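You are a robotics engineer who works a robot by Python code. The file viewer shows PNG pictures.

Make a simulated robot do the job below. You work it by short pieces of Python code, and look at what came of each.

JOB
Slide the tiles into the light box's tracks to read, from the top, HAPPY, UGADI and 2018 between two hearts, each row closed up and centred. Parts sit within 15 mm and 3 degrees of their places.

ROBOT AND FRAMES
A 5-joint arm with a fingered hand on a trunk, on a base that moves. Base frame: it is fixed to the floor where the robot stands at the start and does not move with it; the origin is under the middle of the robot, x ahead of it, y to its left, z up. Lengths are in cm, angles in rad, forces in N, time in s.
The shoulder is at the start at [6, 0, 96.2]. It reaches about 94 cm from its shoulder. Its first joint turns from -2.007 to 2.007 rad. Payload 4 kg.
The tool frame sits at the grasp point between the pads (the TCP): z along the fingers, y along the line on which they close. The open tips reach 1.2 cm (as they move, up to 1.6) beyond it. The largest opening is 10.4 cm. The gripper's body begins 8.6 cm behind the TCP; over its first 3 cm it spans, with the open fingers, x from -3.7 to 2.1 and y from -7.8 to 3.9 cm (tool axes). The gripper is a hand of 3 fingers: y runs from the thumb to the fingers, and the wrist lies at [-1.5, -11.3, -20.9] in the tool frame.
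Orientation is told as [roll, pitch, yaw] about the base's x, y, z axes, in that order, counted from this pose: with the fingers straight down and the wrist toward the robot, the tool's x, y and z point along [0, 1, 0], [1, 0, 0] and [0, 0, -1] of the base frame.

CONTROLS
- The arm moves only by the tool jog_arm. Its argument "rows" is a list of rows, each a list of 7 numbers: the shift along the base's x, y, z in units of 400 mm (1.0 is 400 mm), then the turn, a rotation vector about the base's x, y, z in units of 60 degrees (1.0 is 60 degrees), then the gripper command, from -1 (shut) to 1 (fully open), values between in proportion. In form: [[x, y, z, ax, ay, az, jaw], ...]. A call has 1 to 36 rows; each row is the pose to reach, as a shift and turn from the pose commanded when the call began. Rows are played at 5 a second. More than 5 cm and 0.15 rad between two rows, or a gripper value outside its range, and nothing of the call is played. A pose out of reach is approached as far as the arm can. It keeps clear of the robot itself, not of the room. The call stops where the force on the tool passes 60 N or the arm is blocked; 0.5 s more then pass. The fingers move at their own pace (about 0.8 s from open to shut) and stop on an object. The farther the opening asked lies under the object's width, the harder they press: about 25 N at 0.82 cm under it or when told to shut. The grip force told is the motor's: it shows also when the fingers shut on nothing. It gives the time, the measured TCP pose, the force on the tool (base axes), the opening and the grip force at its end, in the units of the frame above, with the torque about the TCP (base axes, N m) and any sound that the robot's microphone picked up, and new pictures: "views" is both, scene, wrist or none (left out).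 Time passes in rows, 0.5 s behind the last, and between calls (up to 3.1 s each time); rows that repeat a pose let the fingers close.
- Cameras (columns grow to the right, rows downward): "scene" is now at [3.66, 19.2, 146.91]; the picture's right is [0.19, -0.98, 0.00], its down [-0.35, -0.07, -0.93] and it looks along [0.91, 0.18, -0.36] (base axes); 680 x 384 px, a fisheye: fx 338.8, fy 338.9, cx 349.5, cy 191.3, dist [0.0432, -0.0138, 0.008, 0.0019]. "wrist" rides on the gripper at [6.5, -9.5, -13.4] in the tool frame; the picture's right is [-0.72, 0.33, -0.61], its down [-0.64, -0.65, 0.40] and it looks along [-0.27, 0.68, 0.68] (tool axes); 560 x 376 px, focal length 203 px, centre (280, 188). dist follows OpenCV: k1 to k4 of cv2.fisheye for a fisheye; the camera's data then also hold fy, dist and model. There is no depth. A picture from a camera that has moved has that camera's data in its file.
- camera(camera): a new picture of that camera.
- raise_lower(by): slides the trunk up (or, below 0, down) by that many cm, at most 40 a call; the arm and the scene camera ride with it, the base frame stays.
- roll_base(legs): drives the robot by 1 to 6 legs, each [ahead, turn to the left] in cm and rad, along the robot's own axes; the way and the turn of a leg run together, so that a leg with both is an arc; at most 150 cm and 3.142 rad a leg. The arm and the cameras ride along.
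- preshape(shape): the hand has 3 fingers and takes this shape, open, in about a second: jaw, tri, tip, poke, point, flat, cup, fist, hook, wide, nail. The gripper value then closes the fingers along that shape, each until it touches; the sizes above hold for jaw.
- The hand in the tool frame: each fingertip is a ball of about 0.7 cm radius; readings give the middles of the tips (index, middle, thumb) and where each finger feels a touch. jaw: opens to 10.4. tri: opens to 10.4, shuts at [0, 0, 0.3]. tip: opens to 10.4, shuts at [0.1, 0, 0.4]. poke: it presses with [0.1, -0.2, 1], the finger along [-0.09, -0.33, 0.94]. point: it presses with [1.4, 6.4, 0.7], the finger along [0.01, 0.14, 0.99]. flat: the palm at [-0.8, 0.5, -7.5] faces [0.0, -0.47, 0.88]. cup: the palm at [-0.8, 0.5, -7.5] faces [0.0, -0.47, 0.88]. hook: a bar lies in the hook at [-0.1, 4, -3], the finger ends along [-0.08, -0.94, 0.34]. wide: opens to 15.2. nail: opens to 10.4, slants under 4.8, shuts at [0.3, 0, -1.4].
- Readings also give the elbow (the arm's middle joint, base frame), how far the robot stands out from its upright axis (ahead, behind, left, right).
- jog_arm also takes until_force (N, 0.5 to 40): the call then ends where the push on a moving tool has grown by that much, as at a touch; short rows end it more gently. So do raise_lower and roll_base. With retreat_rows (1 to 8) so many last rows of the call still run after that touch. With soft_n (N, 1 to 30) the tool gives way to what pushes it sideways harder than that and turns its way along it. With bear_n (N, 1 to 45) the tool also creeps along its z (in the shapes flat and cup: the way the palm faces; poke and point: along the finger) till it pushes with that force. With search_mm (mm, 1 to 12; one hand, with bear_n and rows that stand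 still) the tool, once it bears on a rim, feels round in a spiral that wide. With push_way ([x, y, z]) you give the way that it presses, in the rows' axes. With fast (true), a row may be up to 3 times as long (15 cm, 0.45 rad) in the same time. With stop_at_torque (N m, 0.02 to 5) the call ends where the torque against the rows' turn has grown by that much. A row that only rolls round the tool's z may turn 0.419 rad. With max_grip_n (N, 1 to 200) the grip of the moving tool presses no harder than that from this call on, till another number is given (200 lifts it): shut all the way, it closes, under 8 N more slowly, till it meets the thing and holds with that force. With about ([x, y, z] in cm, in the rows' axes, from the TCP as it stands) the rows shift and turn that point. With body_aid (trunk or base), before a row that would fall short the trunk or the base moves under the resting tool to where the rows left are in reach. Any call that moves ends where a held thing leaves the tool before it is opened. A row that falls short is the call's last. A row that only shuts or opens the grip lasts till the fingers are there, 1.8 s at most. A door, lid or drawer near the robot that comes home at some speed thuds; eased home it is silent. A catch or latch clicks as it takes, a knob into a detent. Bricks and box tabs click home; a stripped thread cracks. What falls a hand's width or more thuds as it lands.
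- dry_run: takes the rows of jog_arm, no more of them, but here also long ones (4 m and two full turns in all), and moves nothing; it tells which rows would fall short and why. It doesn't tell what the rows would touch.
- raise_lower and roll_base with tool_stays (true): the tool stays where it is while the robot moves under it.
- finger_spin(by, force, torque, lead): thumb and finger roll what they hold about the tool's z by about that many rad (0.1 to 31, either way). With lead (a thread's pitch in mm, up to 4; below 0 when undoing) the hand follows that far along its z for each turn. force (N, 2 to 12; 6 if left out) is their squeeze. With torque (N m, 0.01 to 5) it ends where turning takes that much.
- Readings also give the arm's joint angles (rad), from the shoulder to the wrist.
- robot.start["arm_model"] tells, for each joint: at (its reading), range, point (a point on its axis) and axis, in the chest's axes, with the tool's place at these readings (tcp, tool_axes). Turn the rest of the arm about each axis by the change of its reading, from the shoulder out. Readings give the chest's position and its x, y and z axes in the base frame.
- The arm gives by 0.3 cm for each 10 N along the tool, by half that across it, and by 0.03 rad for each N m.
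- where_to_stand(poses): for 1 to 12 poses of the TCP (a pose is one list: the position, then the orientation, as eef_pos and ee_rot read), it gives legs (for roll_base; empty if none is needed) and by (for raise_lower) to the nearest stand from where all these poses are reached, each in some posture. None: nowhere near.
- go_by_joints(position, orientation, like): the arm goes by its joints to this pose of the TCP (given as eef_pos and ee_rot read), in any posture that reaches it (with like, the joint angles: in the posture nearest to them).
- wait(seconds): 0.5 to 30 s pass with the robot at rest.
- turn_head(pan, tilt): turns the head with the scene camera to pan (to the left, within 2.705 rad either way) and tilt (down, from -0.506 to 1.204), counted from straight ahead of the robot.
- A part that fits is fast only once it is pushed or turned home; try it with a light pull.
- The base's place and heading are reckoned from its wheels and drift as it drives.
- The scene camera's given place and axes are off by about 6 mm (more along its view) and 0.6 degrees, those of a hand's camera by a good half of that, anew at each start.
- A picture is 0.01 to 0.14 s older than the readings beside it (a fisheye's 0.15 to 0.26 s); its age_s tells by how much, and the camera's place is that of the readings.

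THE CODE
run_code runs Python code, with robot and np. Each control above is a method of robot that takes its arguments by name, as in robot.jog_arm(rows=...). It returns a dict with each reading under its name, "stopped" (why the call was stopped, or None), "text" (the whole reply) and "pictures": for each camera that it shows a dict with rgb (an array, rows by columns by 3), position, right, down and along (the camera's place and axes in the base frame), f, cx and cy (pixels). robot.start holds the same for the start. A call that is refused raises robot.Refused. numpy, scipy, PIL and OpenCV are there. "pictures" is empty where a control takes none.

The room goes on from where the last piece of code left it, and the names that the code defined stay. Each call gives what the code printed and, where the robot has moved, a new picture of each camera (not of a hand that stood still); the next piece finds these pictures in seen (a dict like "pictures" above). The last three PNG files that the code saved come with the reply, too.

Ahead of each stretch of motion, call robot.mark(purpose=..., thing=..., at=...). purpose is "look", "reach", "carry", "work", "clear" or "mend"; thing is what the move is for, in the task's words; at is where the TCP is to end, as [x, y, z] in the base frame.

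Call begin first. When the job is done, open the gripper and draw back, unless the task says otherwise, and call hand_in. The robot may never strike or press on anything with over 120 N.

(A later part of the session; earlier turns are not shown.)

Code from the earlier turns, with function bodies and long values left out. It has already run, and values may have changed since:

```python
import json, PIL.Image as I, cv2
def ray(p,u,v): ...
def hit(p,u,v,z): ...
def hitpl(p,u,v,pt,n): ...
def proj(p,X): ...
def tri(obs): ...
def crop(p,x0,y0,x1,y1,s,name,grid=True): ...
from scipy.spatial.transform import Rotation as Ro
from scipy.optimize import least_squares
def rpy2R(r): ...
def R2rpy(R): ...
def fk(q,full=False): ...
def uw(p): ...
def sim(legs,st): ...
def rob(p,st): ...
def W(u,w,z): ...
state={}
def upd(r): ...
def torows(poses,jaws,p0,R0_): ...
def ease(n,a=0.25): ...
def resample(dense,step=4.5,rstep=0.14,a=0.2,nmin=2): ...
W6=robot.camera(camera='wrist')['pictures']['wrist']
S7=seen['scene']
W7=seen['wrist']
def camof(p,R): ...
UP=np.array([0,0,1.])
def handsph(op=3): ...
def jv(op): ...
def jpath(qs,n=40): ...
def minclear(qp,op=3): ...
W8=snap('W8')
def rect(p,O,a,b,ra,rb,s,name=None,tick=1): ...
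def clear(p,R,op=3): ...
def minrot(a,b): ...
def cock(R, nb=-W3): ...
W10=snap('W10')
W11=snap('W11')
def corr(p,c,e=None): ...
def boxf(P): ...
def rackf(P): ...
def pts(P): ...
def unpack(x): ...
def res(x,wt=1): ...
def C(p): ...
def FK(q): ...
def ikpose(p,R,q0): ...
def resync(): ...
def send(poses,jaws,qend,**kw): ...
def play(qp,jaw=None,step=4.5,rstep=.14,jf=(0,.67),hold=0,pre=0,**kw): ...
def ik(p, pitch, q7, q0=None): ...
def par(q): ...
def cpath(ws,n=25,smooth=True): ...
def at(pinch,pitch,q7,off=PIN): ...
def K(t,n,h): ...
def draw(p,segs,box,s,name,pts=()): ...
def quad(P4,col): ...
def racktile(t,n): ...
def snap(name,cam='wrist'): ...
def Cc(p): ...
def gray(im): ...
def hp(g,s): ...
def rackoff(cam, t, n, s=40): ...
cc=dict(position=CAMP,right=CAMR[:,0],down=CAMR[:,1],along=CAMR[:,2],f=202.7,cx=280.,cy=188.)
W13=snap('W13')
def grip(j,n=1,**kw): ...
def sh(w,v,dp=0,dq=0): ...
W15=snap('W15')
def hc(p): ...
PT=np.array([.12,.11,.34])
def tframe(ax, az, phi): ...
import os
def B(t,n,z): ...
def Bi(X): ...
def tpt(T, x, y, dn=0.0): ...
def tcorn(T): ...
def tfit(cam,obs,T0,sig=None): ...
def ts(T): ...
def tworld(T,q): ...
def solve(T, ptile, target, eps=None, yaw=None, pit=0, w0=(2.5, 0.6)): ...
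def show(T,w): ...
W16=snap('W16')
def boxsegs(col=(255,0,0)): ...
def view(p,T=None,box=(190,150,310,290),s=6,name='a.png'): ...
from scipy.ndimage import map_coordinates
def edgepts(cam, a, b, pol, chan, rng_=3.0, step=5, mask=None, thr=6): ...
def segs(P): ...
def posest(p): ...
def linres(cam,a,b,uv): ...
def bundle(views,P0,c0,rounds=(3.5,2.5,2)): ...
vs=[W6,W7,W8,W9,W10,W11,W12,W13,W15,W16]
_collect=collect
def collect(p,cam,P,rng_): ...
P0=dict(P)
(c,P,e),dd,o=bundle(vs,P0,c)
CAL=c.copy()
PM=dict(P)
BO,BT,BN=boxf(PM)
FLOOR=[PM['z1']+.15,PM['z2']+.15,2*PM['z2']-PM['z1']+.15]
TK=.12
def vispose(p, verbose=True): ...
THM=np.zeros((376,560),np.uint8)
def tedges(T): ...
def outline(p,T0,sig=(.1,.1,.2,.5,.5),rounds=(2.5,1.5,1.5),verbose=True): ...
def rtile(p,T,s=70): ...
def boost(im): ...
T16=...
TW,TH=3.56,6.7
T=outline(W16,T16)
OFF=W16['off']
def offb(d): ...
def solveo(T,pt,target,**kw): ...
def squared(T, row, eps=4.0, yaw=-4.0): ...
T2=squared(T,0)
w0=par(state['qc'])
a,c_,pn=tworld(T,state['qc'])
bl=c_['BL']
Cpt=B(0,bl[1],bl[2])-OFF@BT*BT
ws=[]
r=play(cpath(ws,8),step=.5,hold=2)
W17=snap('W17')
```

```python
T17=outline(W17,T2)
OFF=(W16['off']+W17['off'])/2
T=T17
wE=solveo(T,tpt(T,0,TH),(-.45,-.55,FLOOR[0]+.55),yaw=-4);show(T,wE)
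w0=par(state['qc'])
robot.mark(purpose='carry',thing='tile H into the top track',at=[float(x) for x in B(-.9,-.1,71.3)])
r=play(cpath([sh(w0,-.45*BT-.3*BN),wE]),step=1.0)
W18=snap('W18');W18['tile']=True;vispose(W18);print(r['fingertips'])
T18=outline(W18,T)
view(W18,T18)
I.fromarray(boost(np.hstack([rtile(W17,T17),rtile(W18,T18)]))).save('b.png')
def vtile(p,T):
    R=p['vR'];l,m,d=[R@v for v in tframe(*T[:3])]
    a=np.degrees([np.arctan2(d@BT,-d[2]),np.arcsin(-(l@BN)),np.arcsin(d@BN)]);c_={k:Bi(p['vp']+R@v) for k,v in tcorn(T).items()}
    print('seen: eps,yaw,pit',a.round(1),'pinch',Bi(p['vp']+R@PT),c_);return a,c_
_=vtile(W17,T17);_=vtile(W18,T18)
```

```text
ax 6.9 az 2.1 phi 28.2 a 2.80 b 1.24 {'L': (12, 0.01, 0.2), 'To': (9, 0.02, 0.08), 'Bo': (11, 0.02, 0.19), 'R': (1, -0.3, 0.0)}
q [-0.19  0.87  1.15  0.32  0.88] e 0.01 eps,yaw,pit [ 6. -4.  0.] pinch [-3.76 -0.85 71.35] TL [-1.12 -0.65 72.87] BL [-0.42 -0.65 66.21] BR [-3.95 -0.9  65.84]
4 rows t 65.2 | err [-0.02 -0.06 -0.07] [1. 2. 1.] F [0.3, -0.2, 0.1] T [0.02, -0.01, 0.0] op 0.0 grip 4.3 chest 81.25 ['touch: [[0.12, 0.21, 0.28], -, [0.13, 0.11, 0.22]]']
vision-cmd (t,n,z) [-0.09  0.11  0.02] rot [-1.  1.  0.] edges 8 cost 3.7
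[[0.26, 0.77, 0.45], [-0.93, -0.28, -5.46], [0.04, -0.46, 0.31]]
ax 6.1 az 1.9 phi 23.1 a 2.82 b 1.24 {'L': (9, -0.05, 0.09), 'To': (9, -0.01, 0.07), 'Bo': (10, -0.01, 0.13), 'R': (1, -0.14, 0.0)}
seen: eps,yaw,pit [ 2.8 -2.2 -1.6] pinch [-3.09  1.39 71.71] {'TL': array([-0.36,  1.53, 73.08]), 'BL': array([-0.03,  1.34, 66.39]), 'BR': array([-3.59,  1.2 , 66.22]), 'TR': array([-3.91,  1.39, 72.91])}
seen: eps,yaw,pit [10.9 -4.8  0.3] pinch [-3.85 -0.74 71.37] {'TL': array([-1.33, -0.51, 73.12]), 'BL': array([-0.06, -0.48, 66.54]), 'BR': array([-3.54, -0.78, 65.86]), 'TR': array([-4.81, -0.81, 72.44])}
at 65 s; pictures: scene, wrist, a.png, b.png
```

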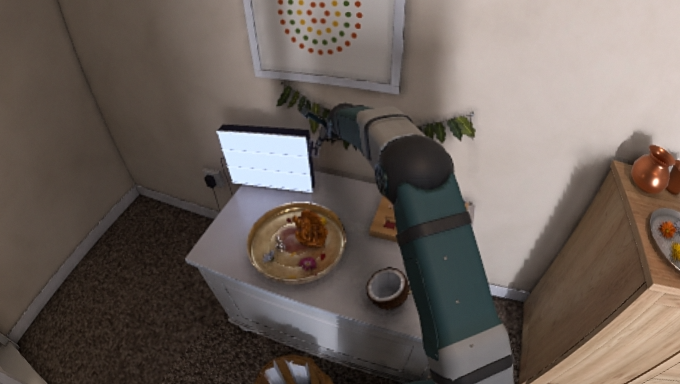

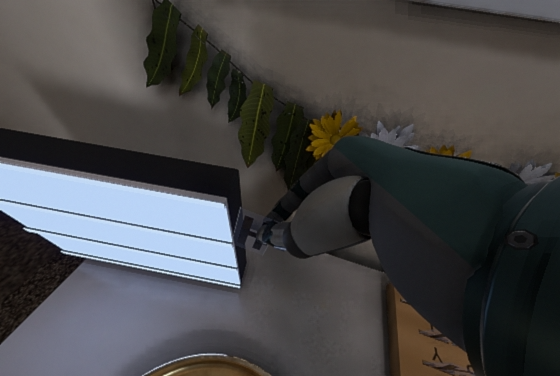

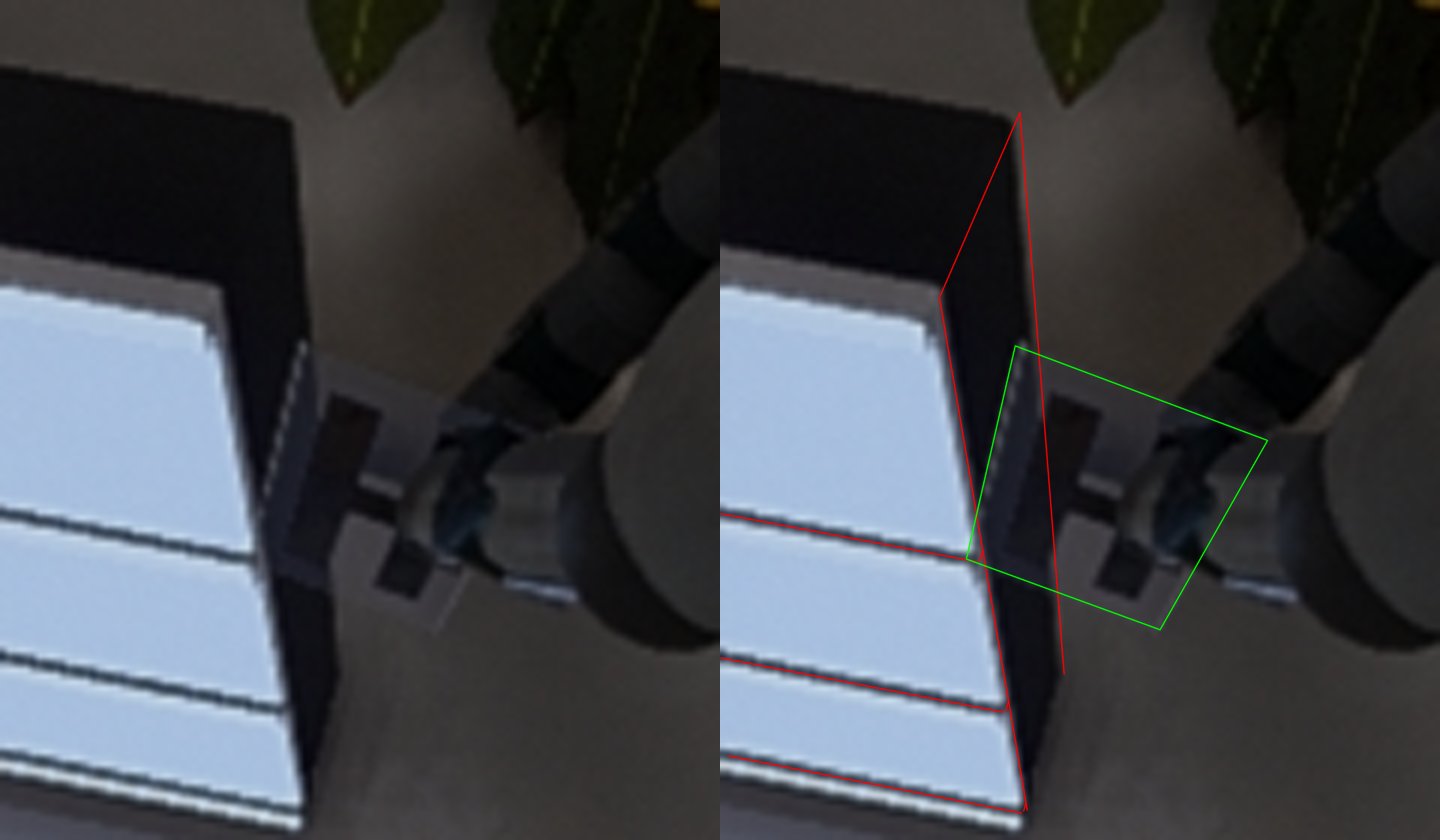

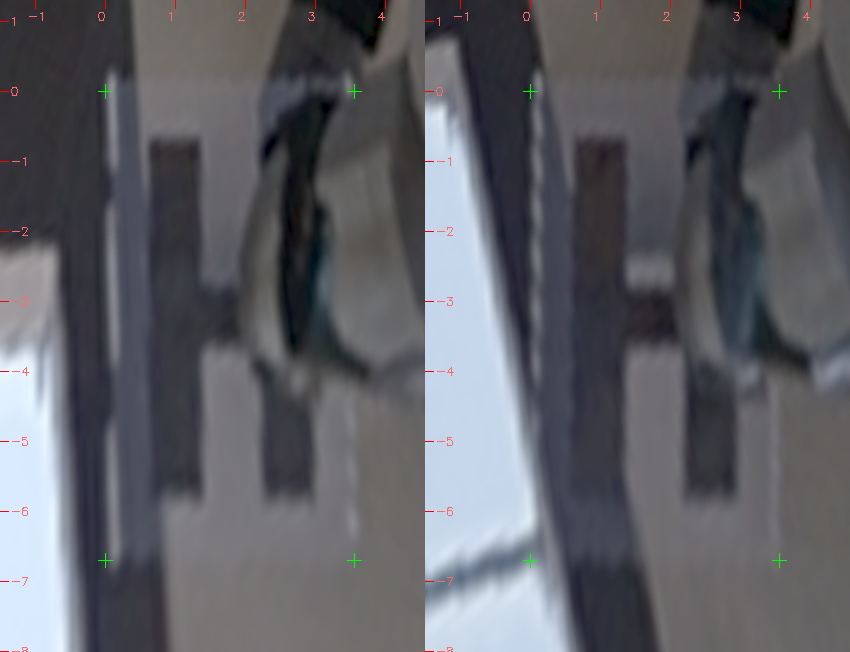

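```python
def glyphpts(p,T,s=40,minc=5):
    l,m,d=tframe(*T[:3]);cam=hc(p)
    im=rect(cam,tpt(T,0,0),-l,-d,(0,TW),(-TH,0),s).astype(np.float32).mean(2)
    g=cv2.GaussianBlur(im,(0,0),1.5);gx=cv2.Sobel(g,cv2.CV_32F,1,0)/8;gy=cv2.Sobel(g,cv2.CV_32F,0,1)/8
    ed=cv2.Canny((gx*400).astype(np.int16),(gy*400).astype(np.int16),minc*15,minc*30,L2gradient=True)
    out=[]
    for y,x in np.argwhere(ed)[::4]:
        X,Y=x/s,y/s
        if not(.25<X<TW-.25 and .45<Y<TH-.45):continue
        u,v=proj(cam,tpt(T,X,Y))[0]
        if THM[int(v),int(u)]:continue
        n_=np.array([gx[y,x],gy[y,x]]);n_/=np.linalg.norm(n_);out.append((X,Y,*n_))
    return np.array(out)
def gtrack(p,G,T0,sig=(.1,.1,.2,.15,.15),rounds=(2.5,1.5,1.2),verbose=True):
    cam=hc(p);ch=np.log(p['rgb'].astype(np.float32).mean(2)+25);T=np.array(T0);T0=np.array(T0)
    def pr(T,dx=0):
        l,m,d=tframe(*T[:3]);xy=G[:,:2]+dx*G[:,2:];return proj(cam,PT+(T[3]-xy[:,:1])*l+(xy[:,1:]-T[4])*d)
    for rg in rounds:
        uv=pr(T);l,m,d=tframe(*T[:3]);tg=proj(cam,PT+(T[3]-G[:,:1]+.05*G[:,3:4])*l+(G[:,1:2]+.05*G[:,2:3]-T[4])*d)-uv;tg/=np.linalg.norm(tg,axis=1)[:,None]
        nn=np.c_[-tg[:,1],tg[:,0]];nn*=np.sign(((pr(T,.05)-uv)*nn).sum(1))[:,None]
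        ss=np.arange(-rg-1,rg+1.01,.25);P_=uv[:,None,None]+ss[None,:,None,None]*nn[:,None,None]+np.array([-.8,0,.8])[None,None,:,None]*tg[:,None,None]
        prf=np.exp(map_coordinates(ch,[P_[...,1],P_[...,0]],order=1)).mean(2);g=prf[:,4:]-prf[:,:-4];s2=ss[2:-2];obs=[];ok=[]
        for j in range(len(G)):
            i=np.argmax(g[j])
            if g[j,i]<2.5 or i<3 or i>g.shape[1]-4 or THM[int(uv[j,1]),int(uv[j,0])]:continue
            wv=np.maximum(g[j,i-3:i+4]-.4*g[j,i],0);obs.append(uv[j]+nn[j]*(wv@s2[i-3:i+4]/wv.sum()));ok.append(j)
        obs=np.array(obs);f=lambda T_:np.r_[((pr(T_)[ok]-obs)*nn[ok]).sum(1)/.25,(T_-T0)/np.array(sig)]
        o=least_squares(f,T,loss='cauchy');T=o.x
    if verbose:print('glyph',ts(T),'n',len(ok),'of',len(G),'mad %.2f'%(np.median(abs(o.fun[:-5]))*.25))
    return T
T16=outline(W16,T16);G=glyphpts(W16,T16)
for p,t_ in [(W15,T16),(W16,T16),(W17,T17),(W18,T18)]: Tg=gtrack(p,G,t_)
T=(Tg+T18)/2;OFF=(W17['off']+W18['off'])/2
wA=solveo(T,tpt(T,0,TH),(.4,-.45,FLOOR[0]+.55),eps=6);wB=solveo(T,tpt(T,0,TH),(.42,.03,FLOOR[0]+.5),eps=6);show(T,wB)
r=play(cpath([wA,wB]),step=.5)
W19=snap('W19');W19['tile']=True;vispose(W19)
T19=gtrack(W19,G,T);_=vtile(W19,T);_=vtile(W19,T19)
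view(W19,T19,box=(205,190,285,270),s=9)
```

```text
ax 5.6 az 1.5 phi 6.7 a 2.78 b 1.25 {'L': (14, 0.0, 0.03), 'To': (7, -0.01, 0.08), 'Bo': (10, 0.01, 0.31), 'R': (3, -0.03, 0.03)}
glyph ax 6.8 az 1.1 phi 6.6 a 2.78 b 1.34 n 209 of 563 mad 0.22
glyph ax 5.7 az 1.5 phi 6.8 a 2.79 b 1.25 n 228 of 563 mad 0.10
glyph ax 7.1 az 2.0 phi 28.2 a 2.78 b 1.24 n 148 of 563 mad 0.18
glyph ax 6.7 az 2.2 phi 22.6 a 2.79 b 1.27 n 131 of 563 mad 0.13
q [-0.19  0.94  1.    0.43  0.76] e 0.01 eps,yaw,pit [6.  0.8 0. ] pinch [-2.84 -0.01 71.32] TL [-0.18 -0.05 72.86] BL [ 0.52 -0.05 66.2 ] BR [-3.02  0.   65.82]
5 rows t 66.4 | err [-0.12 -0.1   0.04] [ 2. -1. -2.] F [-0.1, 0.9, -0.6] T [0.04, 0.06, 0.01] op 0.0 grip 3.9 chest 81.25 ['touch: [[0.15, 0.24, 0.37], -, [0.1, 0.13, 0.34]]']
vision-cmd (t,n,z) [-0.12  0.11  0.1 ] rot [ 2.  1. -3.] edges 8 cost 4.9
glyph ax 7.5 az 3.6 phi 22.8 a 2.80 b 1.23 n 128 of 563 mad 0.13
seen: eps,yaw,pit [ 6.   0.7 -0.1] pinch [-2.95  0.1  71.42] {'TL': array([-0.3 ,  0.07, 72.96]), 'BL': array([ 0.41,  0.06, 66.3 ]), 'BR': array([-3.13,  0.1 , 65.93]), 'TR': array([-3.84,  0.11, 72.59])}
seen: eps,yaw,pit [ 6.2  2.2 -1.1] pinch [-2.95  0.1  71.42] {'TL': array([-0.3 ,  0.01, 72.95]), 'BL': array([ 0.41, -0.12, 66.29]), 'BR': array([-3.12,  0.02, 65.9 ]), 'TR': array([-3.84,  0.15, 72.56])}
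at 66 s; pictures: scene, wrist, a.png
```

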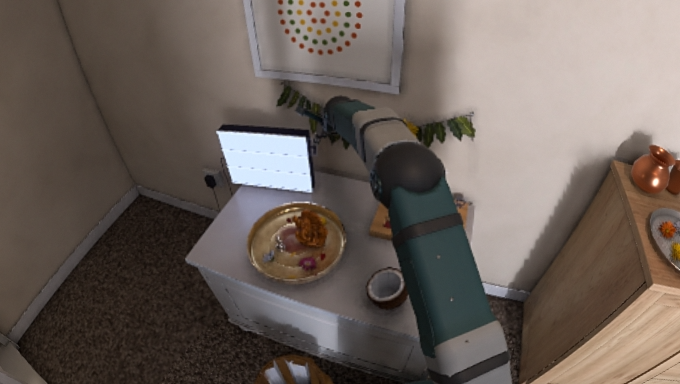

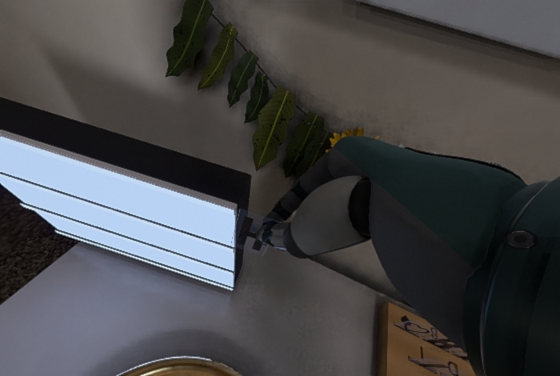

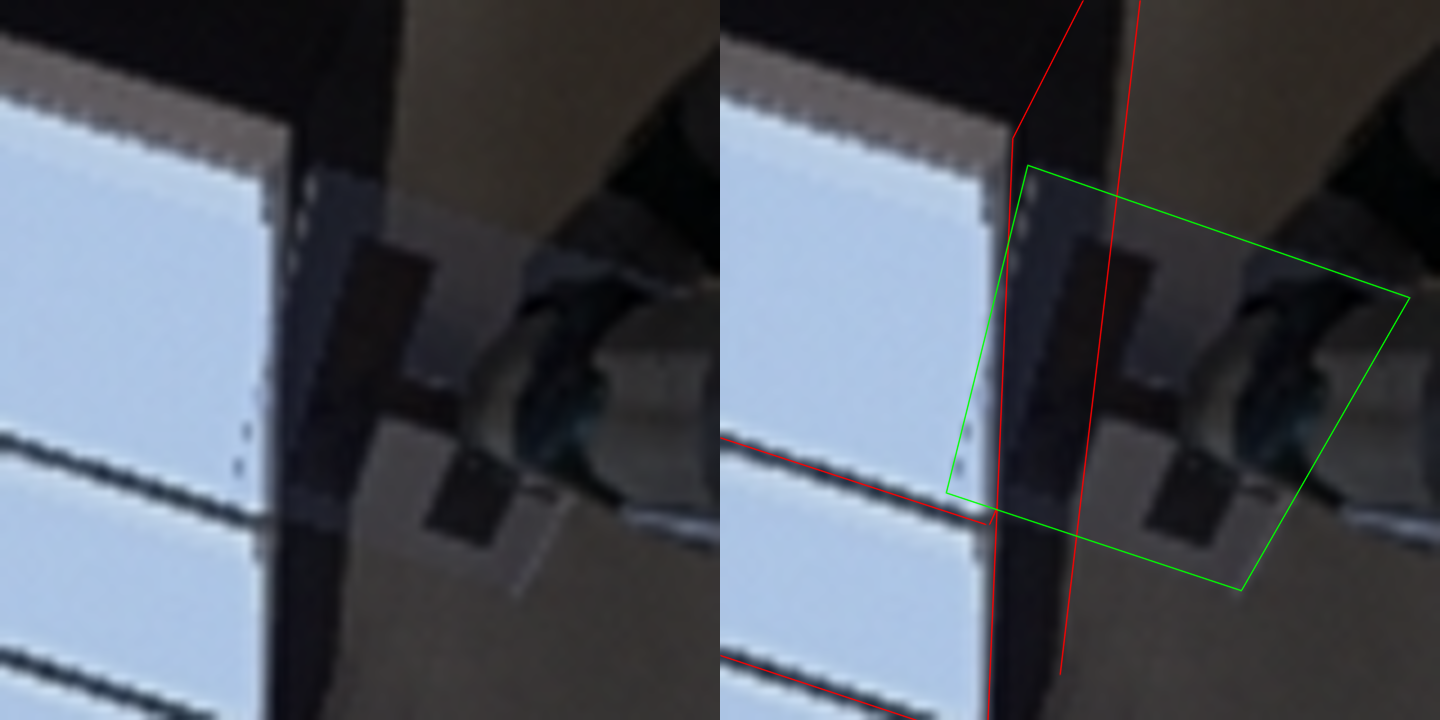

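```python
w0=par(state['qc'])
r=play(cpath([sh(w0,-.5*UP)]),step=.3)
W20=snap('W20');W20['tile']=True;vispose(W20)
T20=gtrack(W20,G,T19);_=vtile(W20,T);_=vtile(W20,T20)
view(W20,T20,box=(205,190,285,270),s=9)
```

```text
3 rows t 67.5 | err [ 0.   -0.08 -0.02] [ 2. -1. -2.] F [0.0, 0.1, -0.1] T [-0.03, 0.02, 0.05] op 0.0 grip 4.4 chest 81.25 ['touch: [[-0.04, 0.15, 0.27], -, [0.12, 0.0, 0.37]]']
vision-cmd (t,n,z) [-0.11  0.13  0.08] rot [ 3.  0. -3.] edges 8 cost 5.3
glyph ax 9.5 az 3.9 phi 21.5 a 2.79 b 1.26 n 131 of 563 mad 0.13
seen: eps,yaw,pit [ 6.1  0.6 -0.1] pinch [-2.94  0.13 70.9 ] {'TL': array([-0.29,  0.1 , 72.44]), 'BL': array([ 0.42,  0.09, 65.78]), 'BR': array([-3.12,  0.13, 65.4 ]), 'TR': array([-3.83,  0.14, 72.07])}
seen: eps,yaw,pit [ 7.6  4.1 -0.7] pinch [-2.94  0.13 70.9 ] {'TL': array([-0.35, -0.06, 72.51]), 'BL': array([ 0.53, -0.14, 65.87]), 'BR': array([-2.99,  0.12, 65.4 ]), 'TR': array([-3.87,  0.2 , 72.04])}
at 67 s; pictures: scene, wrist, a.png
```

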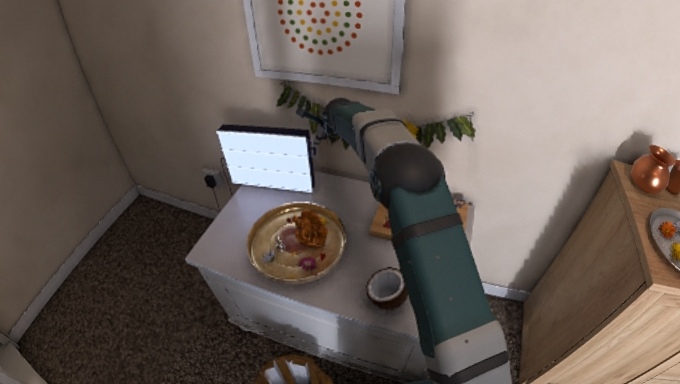

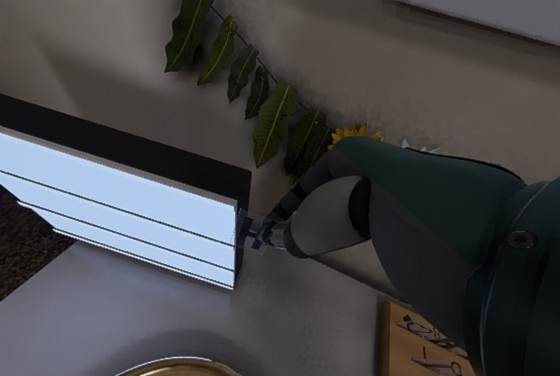

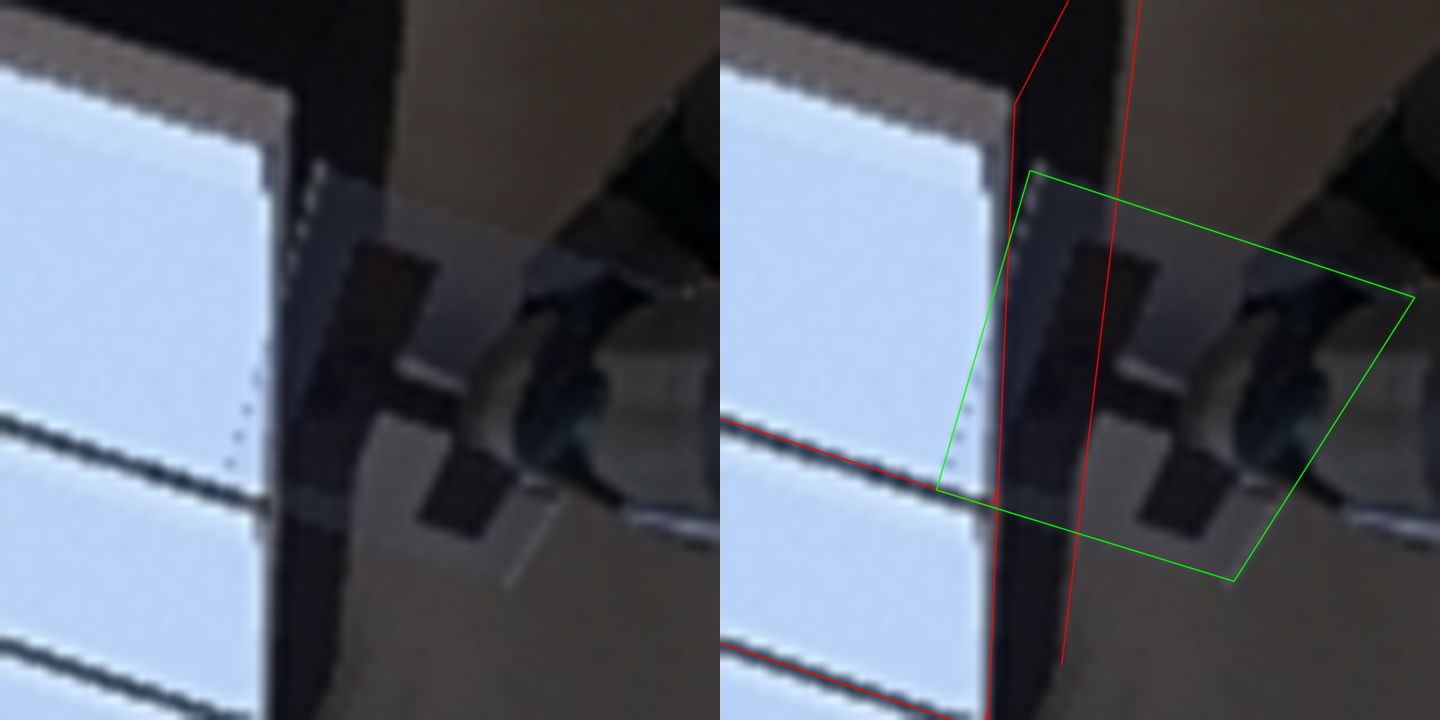

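```python
OFF=(W19['off']+W20['off'])/2
ws=[solveo(T,PT,(-2.35,.04,71.07),eps=3.5),solveo(T,PT,(-1.8,-.04,71.15),eps=2.5)]
show(T,ws[-1])
r=play(cpath(ws),step=.3,rstep=.03,until_force=3,hold=2)
W21=snap('W21');W21['tile']=True;vispose(W21)
T21=gtrack(W21,G,T+[np.radians(-3),0,np.radians(1),0,0],rounds=(3,2,1.5,1.2));_=vtile(W21,T);_=vtile(W21,T21)
view(W21,T21,box=(205,190,285,270),s=9)
```

```text
q [-0.21  0.98  0.9   0.5   0.68] e 0.01 eps,yaw,pit [ 2.5  5.1 -0. ] pinch [-1.68 -0.15 71.06] TL [ 1.06 -0.4  72.43] BL [ 1.35 -0.4  65.73] BR [-2.19 -0.08 65.58]
8 rows t 69.6 | err [0.02 0.05 0.07] [ 2. -2. -3.] F [-0.7, -0.7, 0.8] T [0.0, 0.01, 0.02] op 0.0 grip 4.0 chest 81.25 ['mean force: [-0.31, -0.3, 0.96]', 'touch: [[0.07, 0.22, 0.33], -, [0.06, 0.1, 0.32]]']
vision-cmd (t,n,z) [-0.05  0.1   0.11] rot [-1. -4. -2.] edges 8 cost 5.2
glyph ax 4.9 az 0.3 phi 23.4 a 2.78 b 1.22 n 201 of 563 mad 0.15
seen: eps,yaw,pit [2.6 5.  0.2] pinch [-1.73 -0.06 71.16] {'TL': array([ 1.  , -0.31, 72.54]), 'BL': array([ 1.3 , -0.28, 65.85]), 'BR': array([-2.24,  0.03, 65.69]), 'TR': array([-2.54,  0.01, 72.38])}
seen: eps,yaw,pit [2.1 3.  1.3] pinch [-1.73 -0.06 71.16] {'TL': array([ 1.  , -0.23, 72.47]), 'BL': array([ 1.24, -0.07, 65.78]), 'BR': array([-2.31,  0.11, 65.66]), 'TR': array([-2.55, -0.04, 72.35])}
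at 70 s; pictures: scene, wrist, a.png
```

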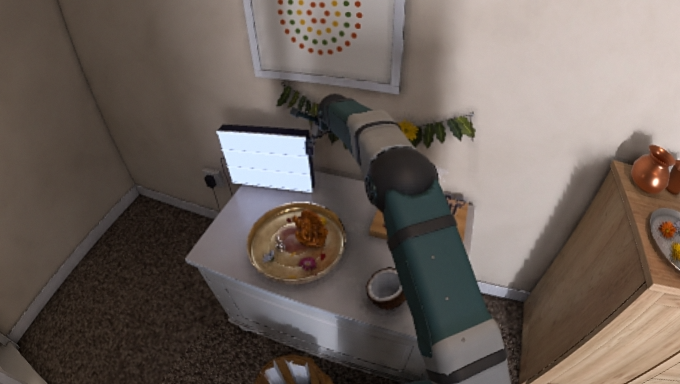

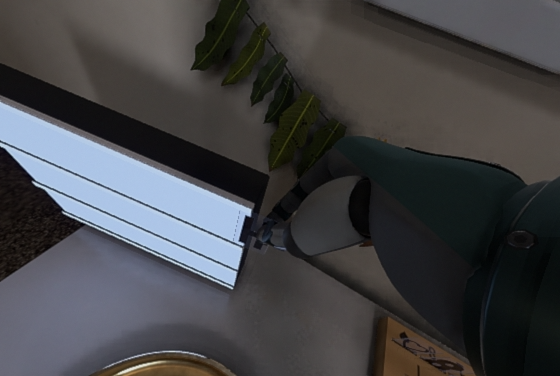

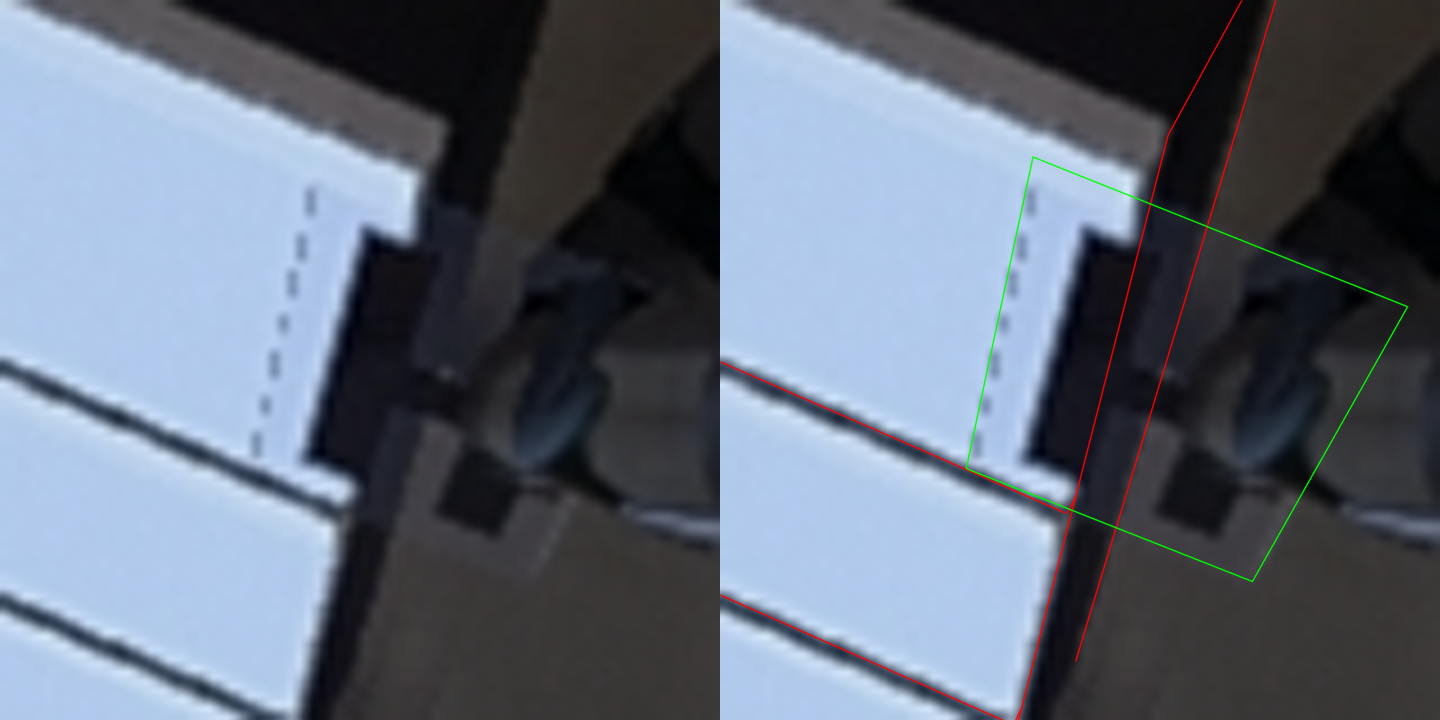

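```python
OFF=W21['off']
ws=[solveo(T,PT,(-.78,-.1,71.24),eps=2.0)]
show(T,ws[-1])
r=play(cpath(ws),step=.4,rstep=.03,until_force=3,hold=2)
W22=snap('W22');W22['tile']=True;vispose(W22)
T22=gtrack(W22,G,T21+[np.radians(-2),0,np.radians(1),0,0],rounds=(3,2,1.5,1.2));_=vtile(W22,T);_=vtile(W22,T22)
view(W22,T22,box=(205,190,285,270),s=9)
```

```text
q [-0.22  1.    0.85  0.53  0.66] e 0.01 eps,yaw,pit [2.  6.2 0. ] pinch [-0.72 -0.19 71.13] TL [ 2.02 -0.49 72.48] BL [ 2.26 -0.49 65.78] BR [-1.28 -0.11 65.66]
5 rows t 71.1 | err [ 0.12 -0.05  0.1 ] [ 4.  1. -4.] F [-0.4, -1.5, -1.4] T [0.01, 0.0, 0.0] op 0.0 grip 3.6 chest 81.24 ['mean force: [-0.55, -0.67, 0.09]', 'touch: [[0.21, 0.4, 0.64], -, [0.12, 0.09, 0.27]]']
vision-cmd (t,n,z) [0.02 0.13 0.16] rot [ 0.  1. -3.] edges 8 cost 6.3
glyph ax 5.2 az -0.2 phi 23.1 a 2.79 b 1.22 n 261 of 563 mad 0.20
seen: eps,yaw,pit [ 2.   6.1 -0. ] pinch [-0.7  -0.06 71.29] {'TL': array([ 2.04, -0.36, 72.64]), 'BL': array([ 2.27, -0.36, 65.94]), 'BR': array([-1.27,  0.02, 65.82]), 'TR': array([-1.5 ,  0.02, 72.52])}
seen: eps,yaw,pit [1.8 4.1 1.6] pinch [-0.7  -0.06 71.29] {'TL': array([ 2.04, -0.3 , 72.59]), 'BL': array([ 2.25, -0.11, 65.9 ]), 'BR': array([-1.29,  0.15, 65.79]), 'TR': array([-1.51, -0.04, 72.49])}
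at 71 s; pictures: scene, wrist, a.png
```

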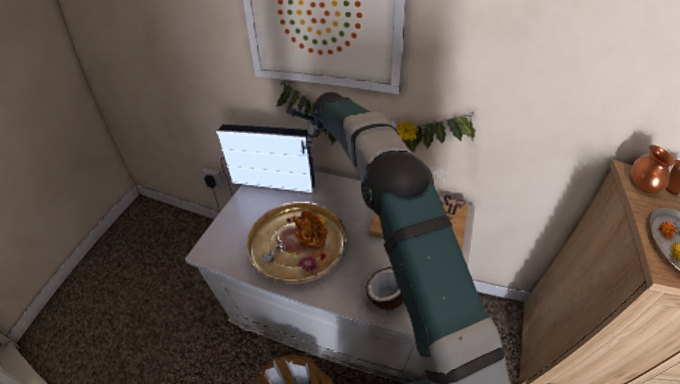

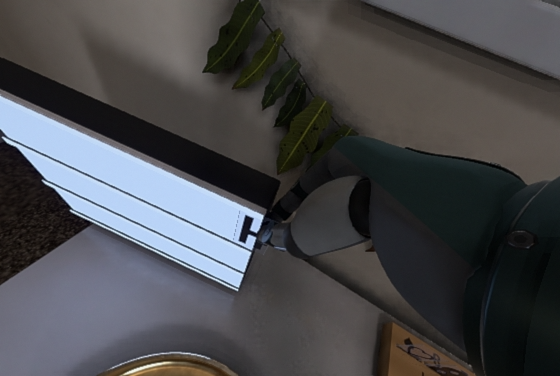

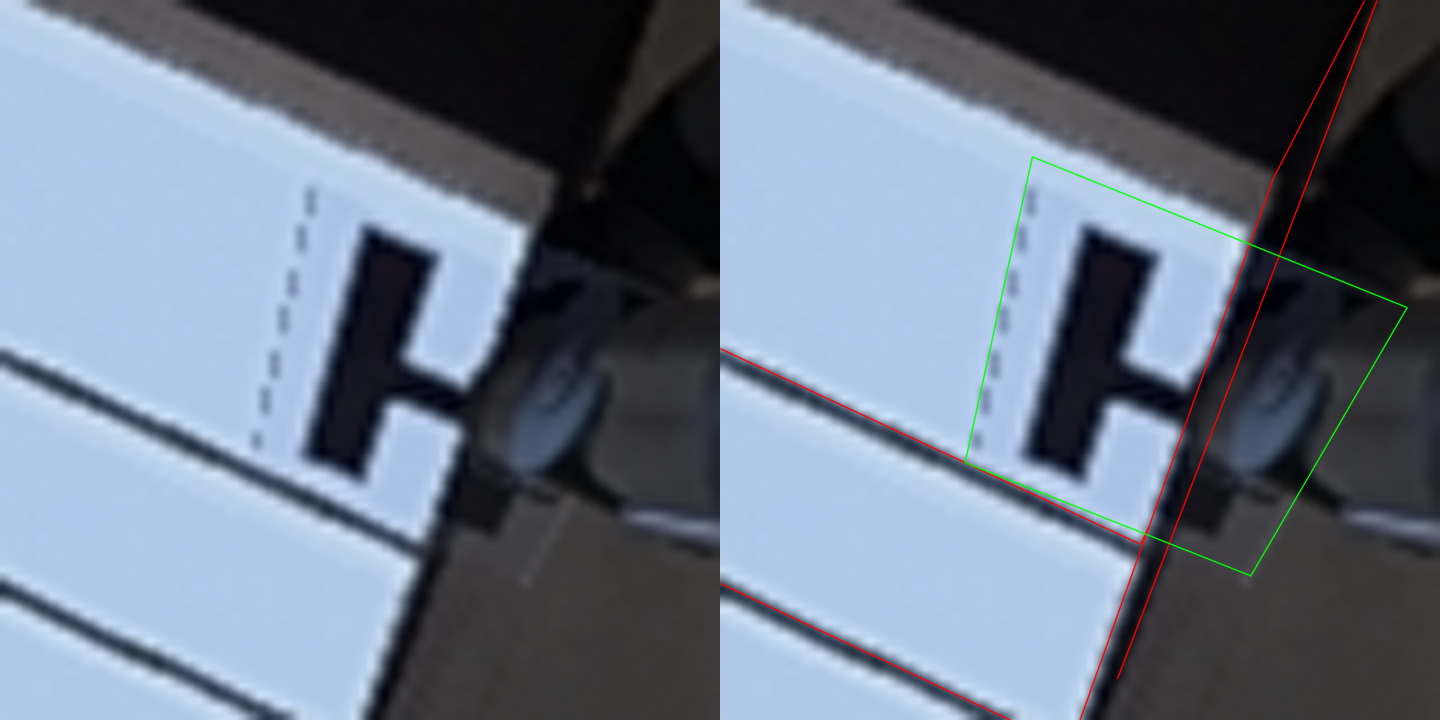

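```python
cam=hc(W13)
for nm,q,xs in [('tip',(276.5,214),(0,)),('ring1',(287.5,203.5),(0,.3)),('ring2',(299.5,185),(0,.3,.6)),('knuckle',(335,160),(0,.6,1.2)),('t ring1',(262,250),(0,.3)),('t ring2',(292,256),(0,.5,1))]:
    print(nm,[hitpl(cam,*q,[x,0,0],np.array([1,0,0.])) for x in xs])
F={'idol':[(W6,148,226),(W7,161,188)],'idolb':[(W6,123,238),(W7,130,212)]}
for z in (58,60,62): print(z,[uw(hit(C(p),*q,z)) for p,q in [(W6,(148,226)),(W7,(161,188)),(W7,(175,170)),(W7,(170,238))]],uw(hit(S7,310,213,z)))
for z in (53,54): print('rim',z,[Bi(hit(C(p),*q,z))[:2] for p,q in [(W8,(130,253)),(W8,(180,258)),(W8,(220,290)),(W8,(245,350)),(W10,(335,95)),(W10,(385,78)),(W10,(409,15)),(W10,(275,68)),(W7,(226,205)),(W7,(200,135))]])
crop(W8,0,230,260,376,5,'a.png');crop(W10,230,0,420,110,7,'b.png');crop(S7,280,195,350,265,12,'c.png')
```

```text
tip [array([0.  , 1.65, 0.24])]
ring1 [array([ 0.  ,  2.39, -0.95]), array([ 0.3 ,  1.81, -1.56])]
ring2 [array([ 0.  ,  4.44, -1.7 ]), array([ 0.3 ,  3.76, -2.27]), array([ 0.6 ,  3.08, -2.85])]
knuckle [array([ 0.  ,  4.98, -5.71]), array([ 0.6 ,  3.57, -6.46]), array([ 1.2 ,  2.16, -7.2 ])]
t ring1 [array([ 0.  , -2.17, -0.14]), array([ 0.3 , -2.52, -0.79])]
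t ring2 [array([ 0.  , -3.5 , -4.19]), array([ 0.5 , -3.96, -4.94]), array([ 1.  , -4.43, -5.69])]
58 [array([46.88, 16.27]), array([47.99, 15.87]), array([50.46, 18.34]), array([41.16, 15.14])] [47.61 22.39]
60 [array([46.41, 15.88]), array([47.19, 15.29]), array([49.48, 17.59]), array([40.84, 14.62])] [46.71 20.7 ]
62 [array([45.94, 15.49]), array([46.38, 14.72]), array([48.51, 16.84]), array([40.52, 14.09])] [45.81 19.02]
rim 53 [array([ 5.08, -9.88]), array([-0.11, -7.97]), array([-6.38, -9.12]), array([-11.89, -13.19]), array([ -9.83, -11.97]), array([ 0.01, -7.94]), array([ 11.21, -12.75]), array([-15.19, -20.8 ]), array([-8.2 , -9.45]), array([ 6.98, -7.29])]
rim 54 [array([ 4.67, -9.99]), array([-0.34, -8.14]), array([-6.39, -9.26]), array([-11.71, -13.19]), array([-10.58, -12.12]), array([-1.08, -8.23]), array([  9.74, -12.87]), array([-15.76, -20.64]), array([ -8.37, -10.06]), array([ 6.36, -7.97])]
at 71 s; pictures: a.png, b.png, c.png
```

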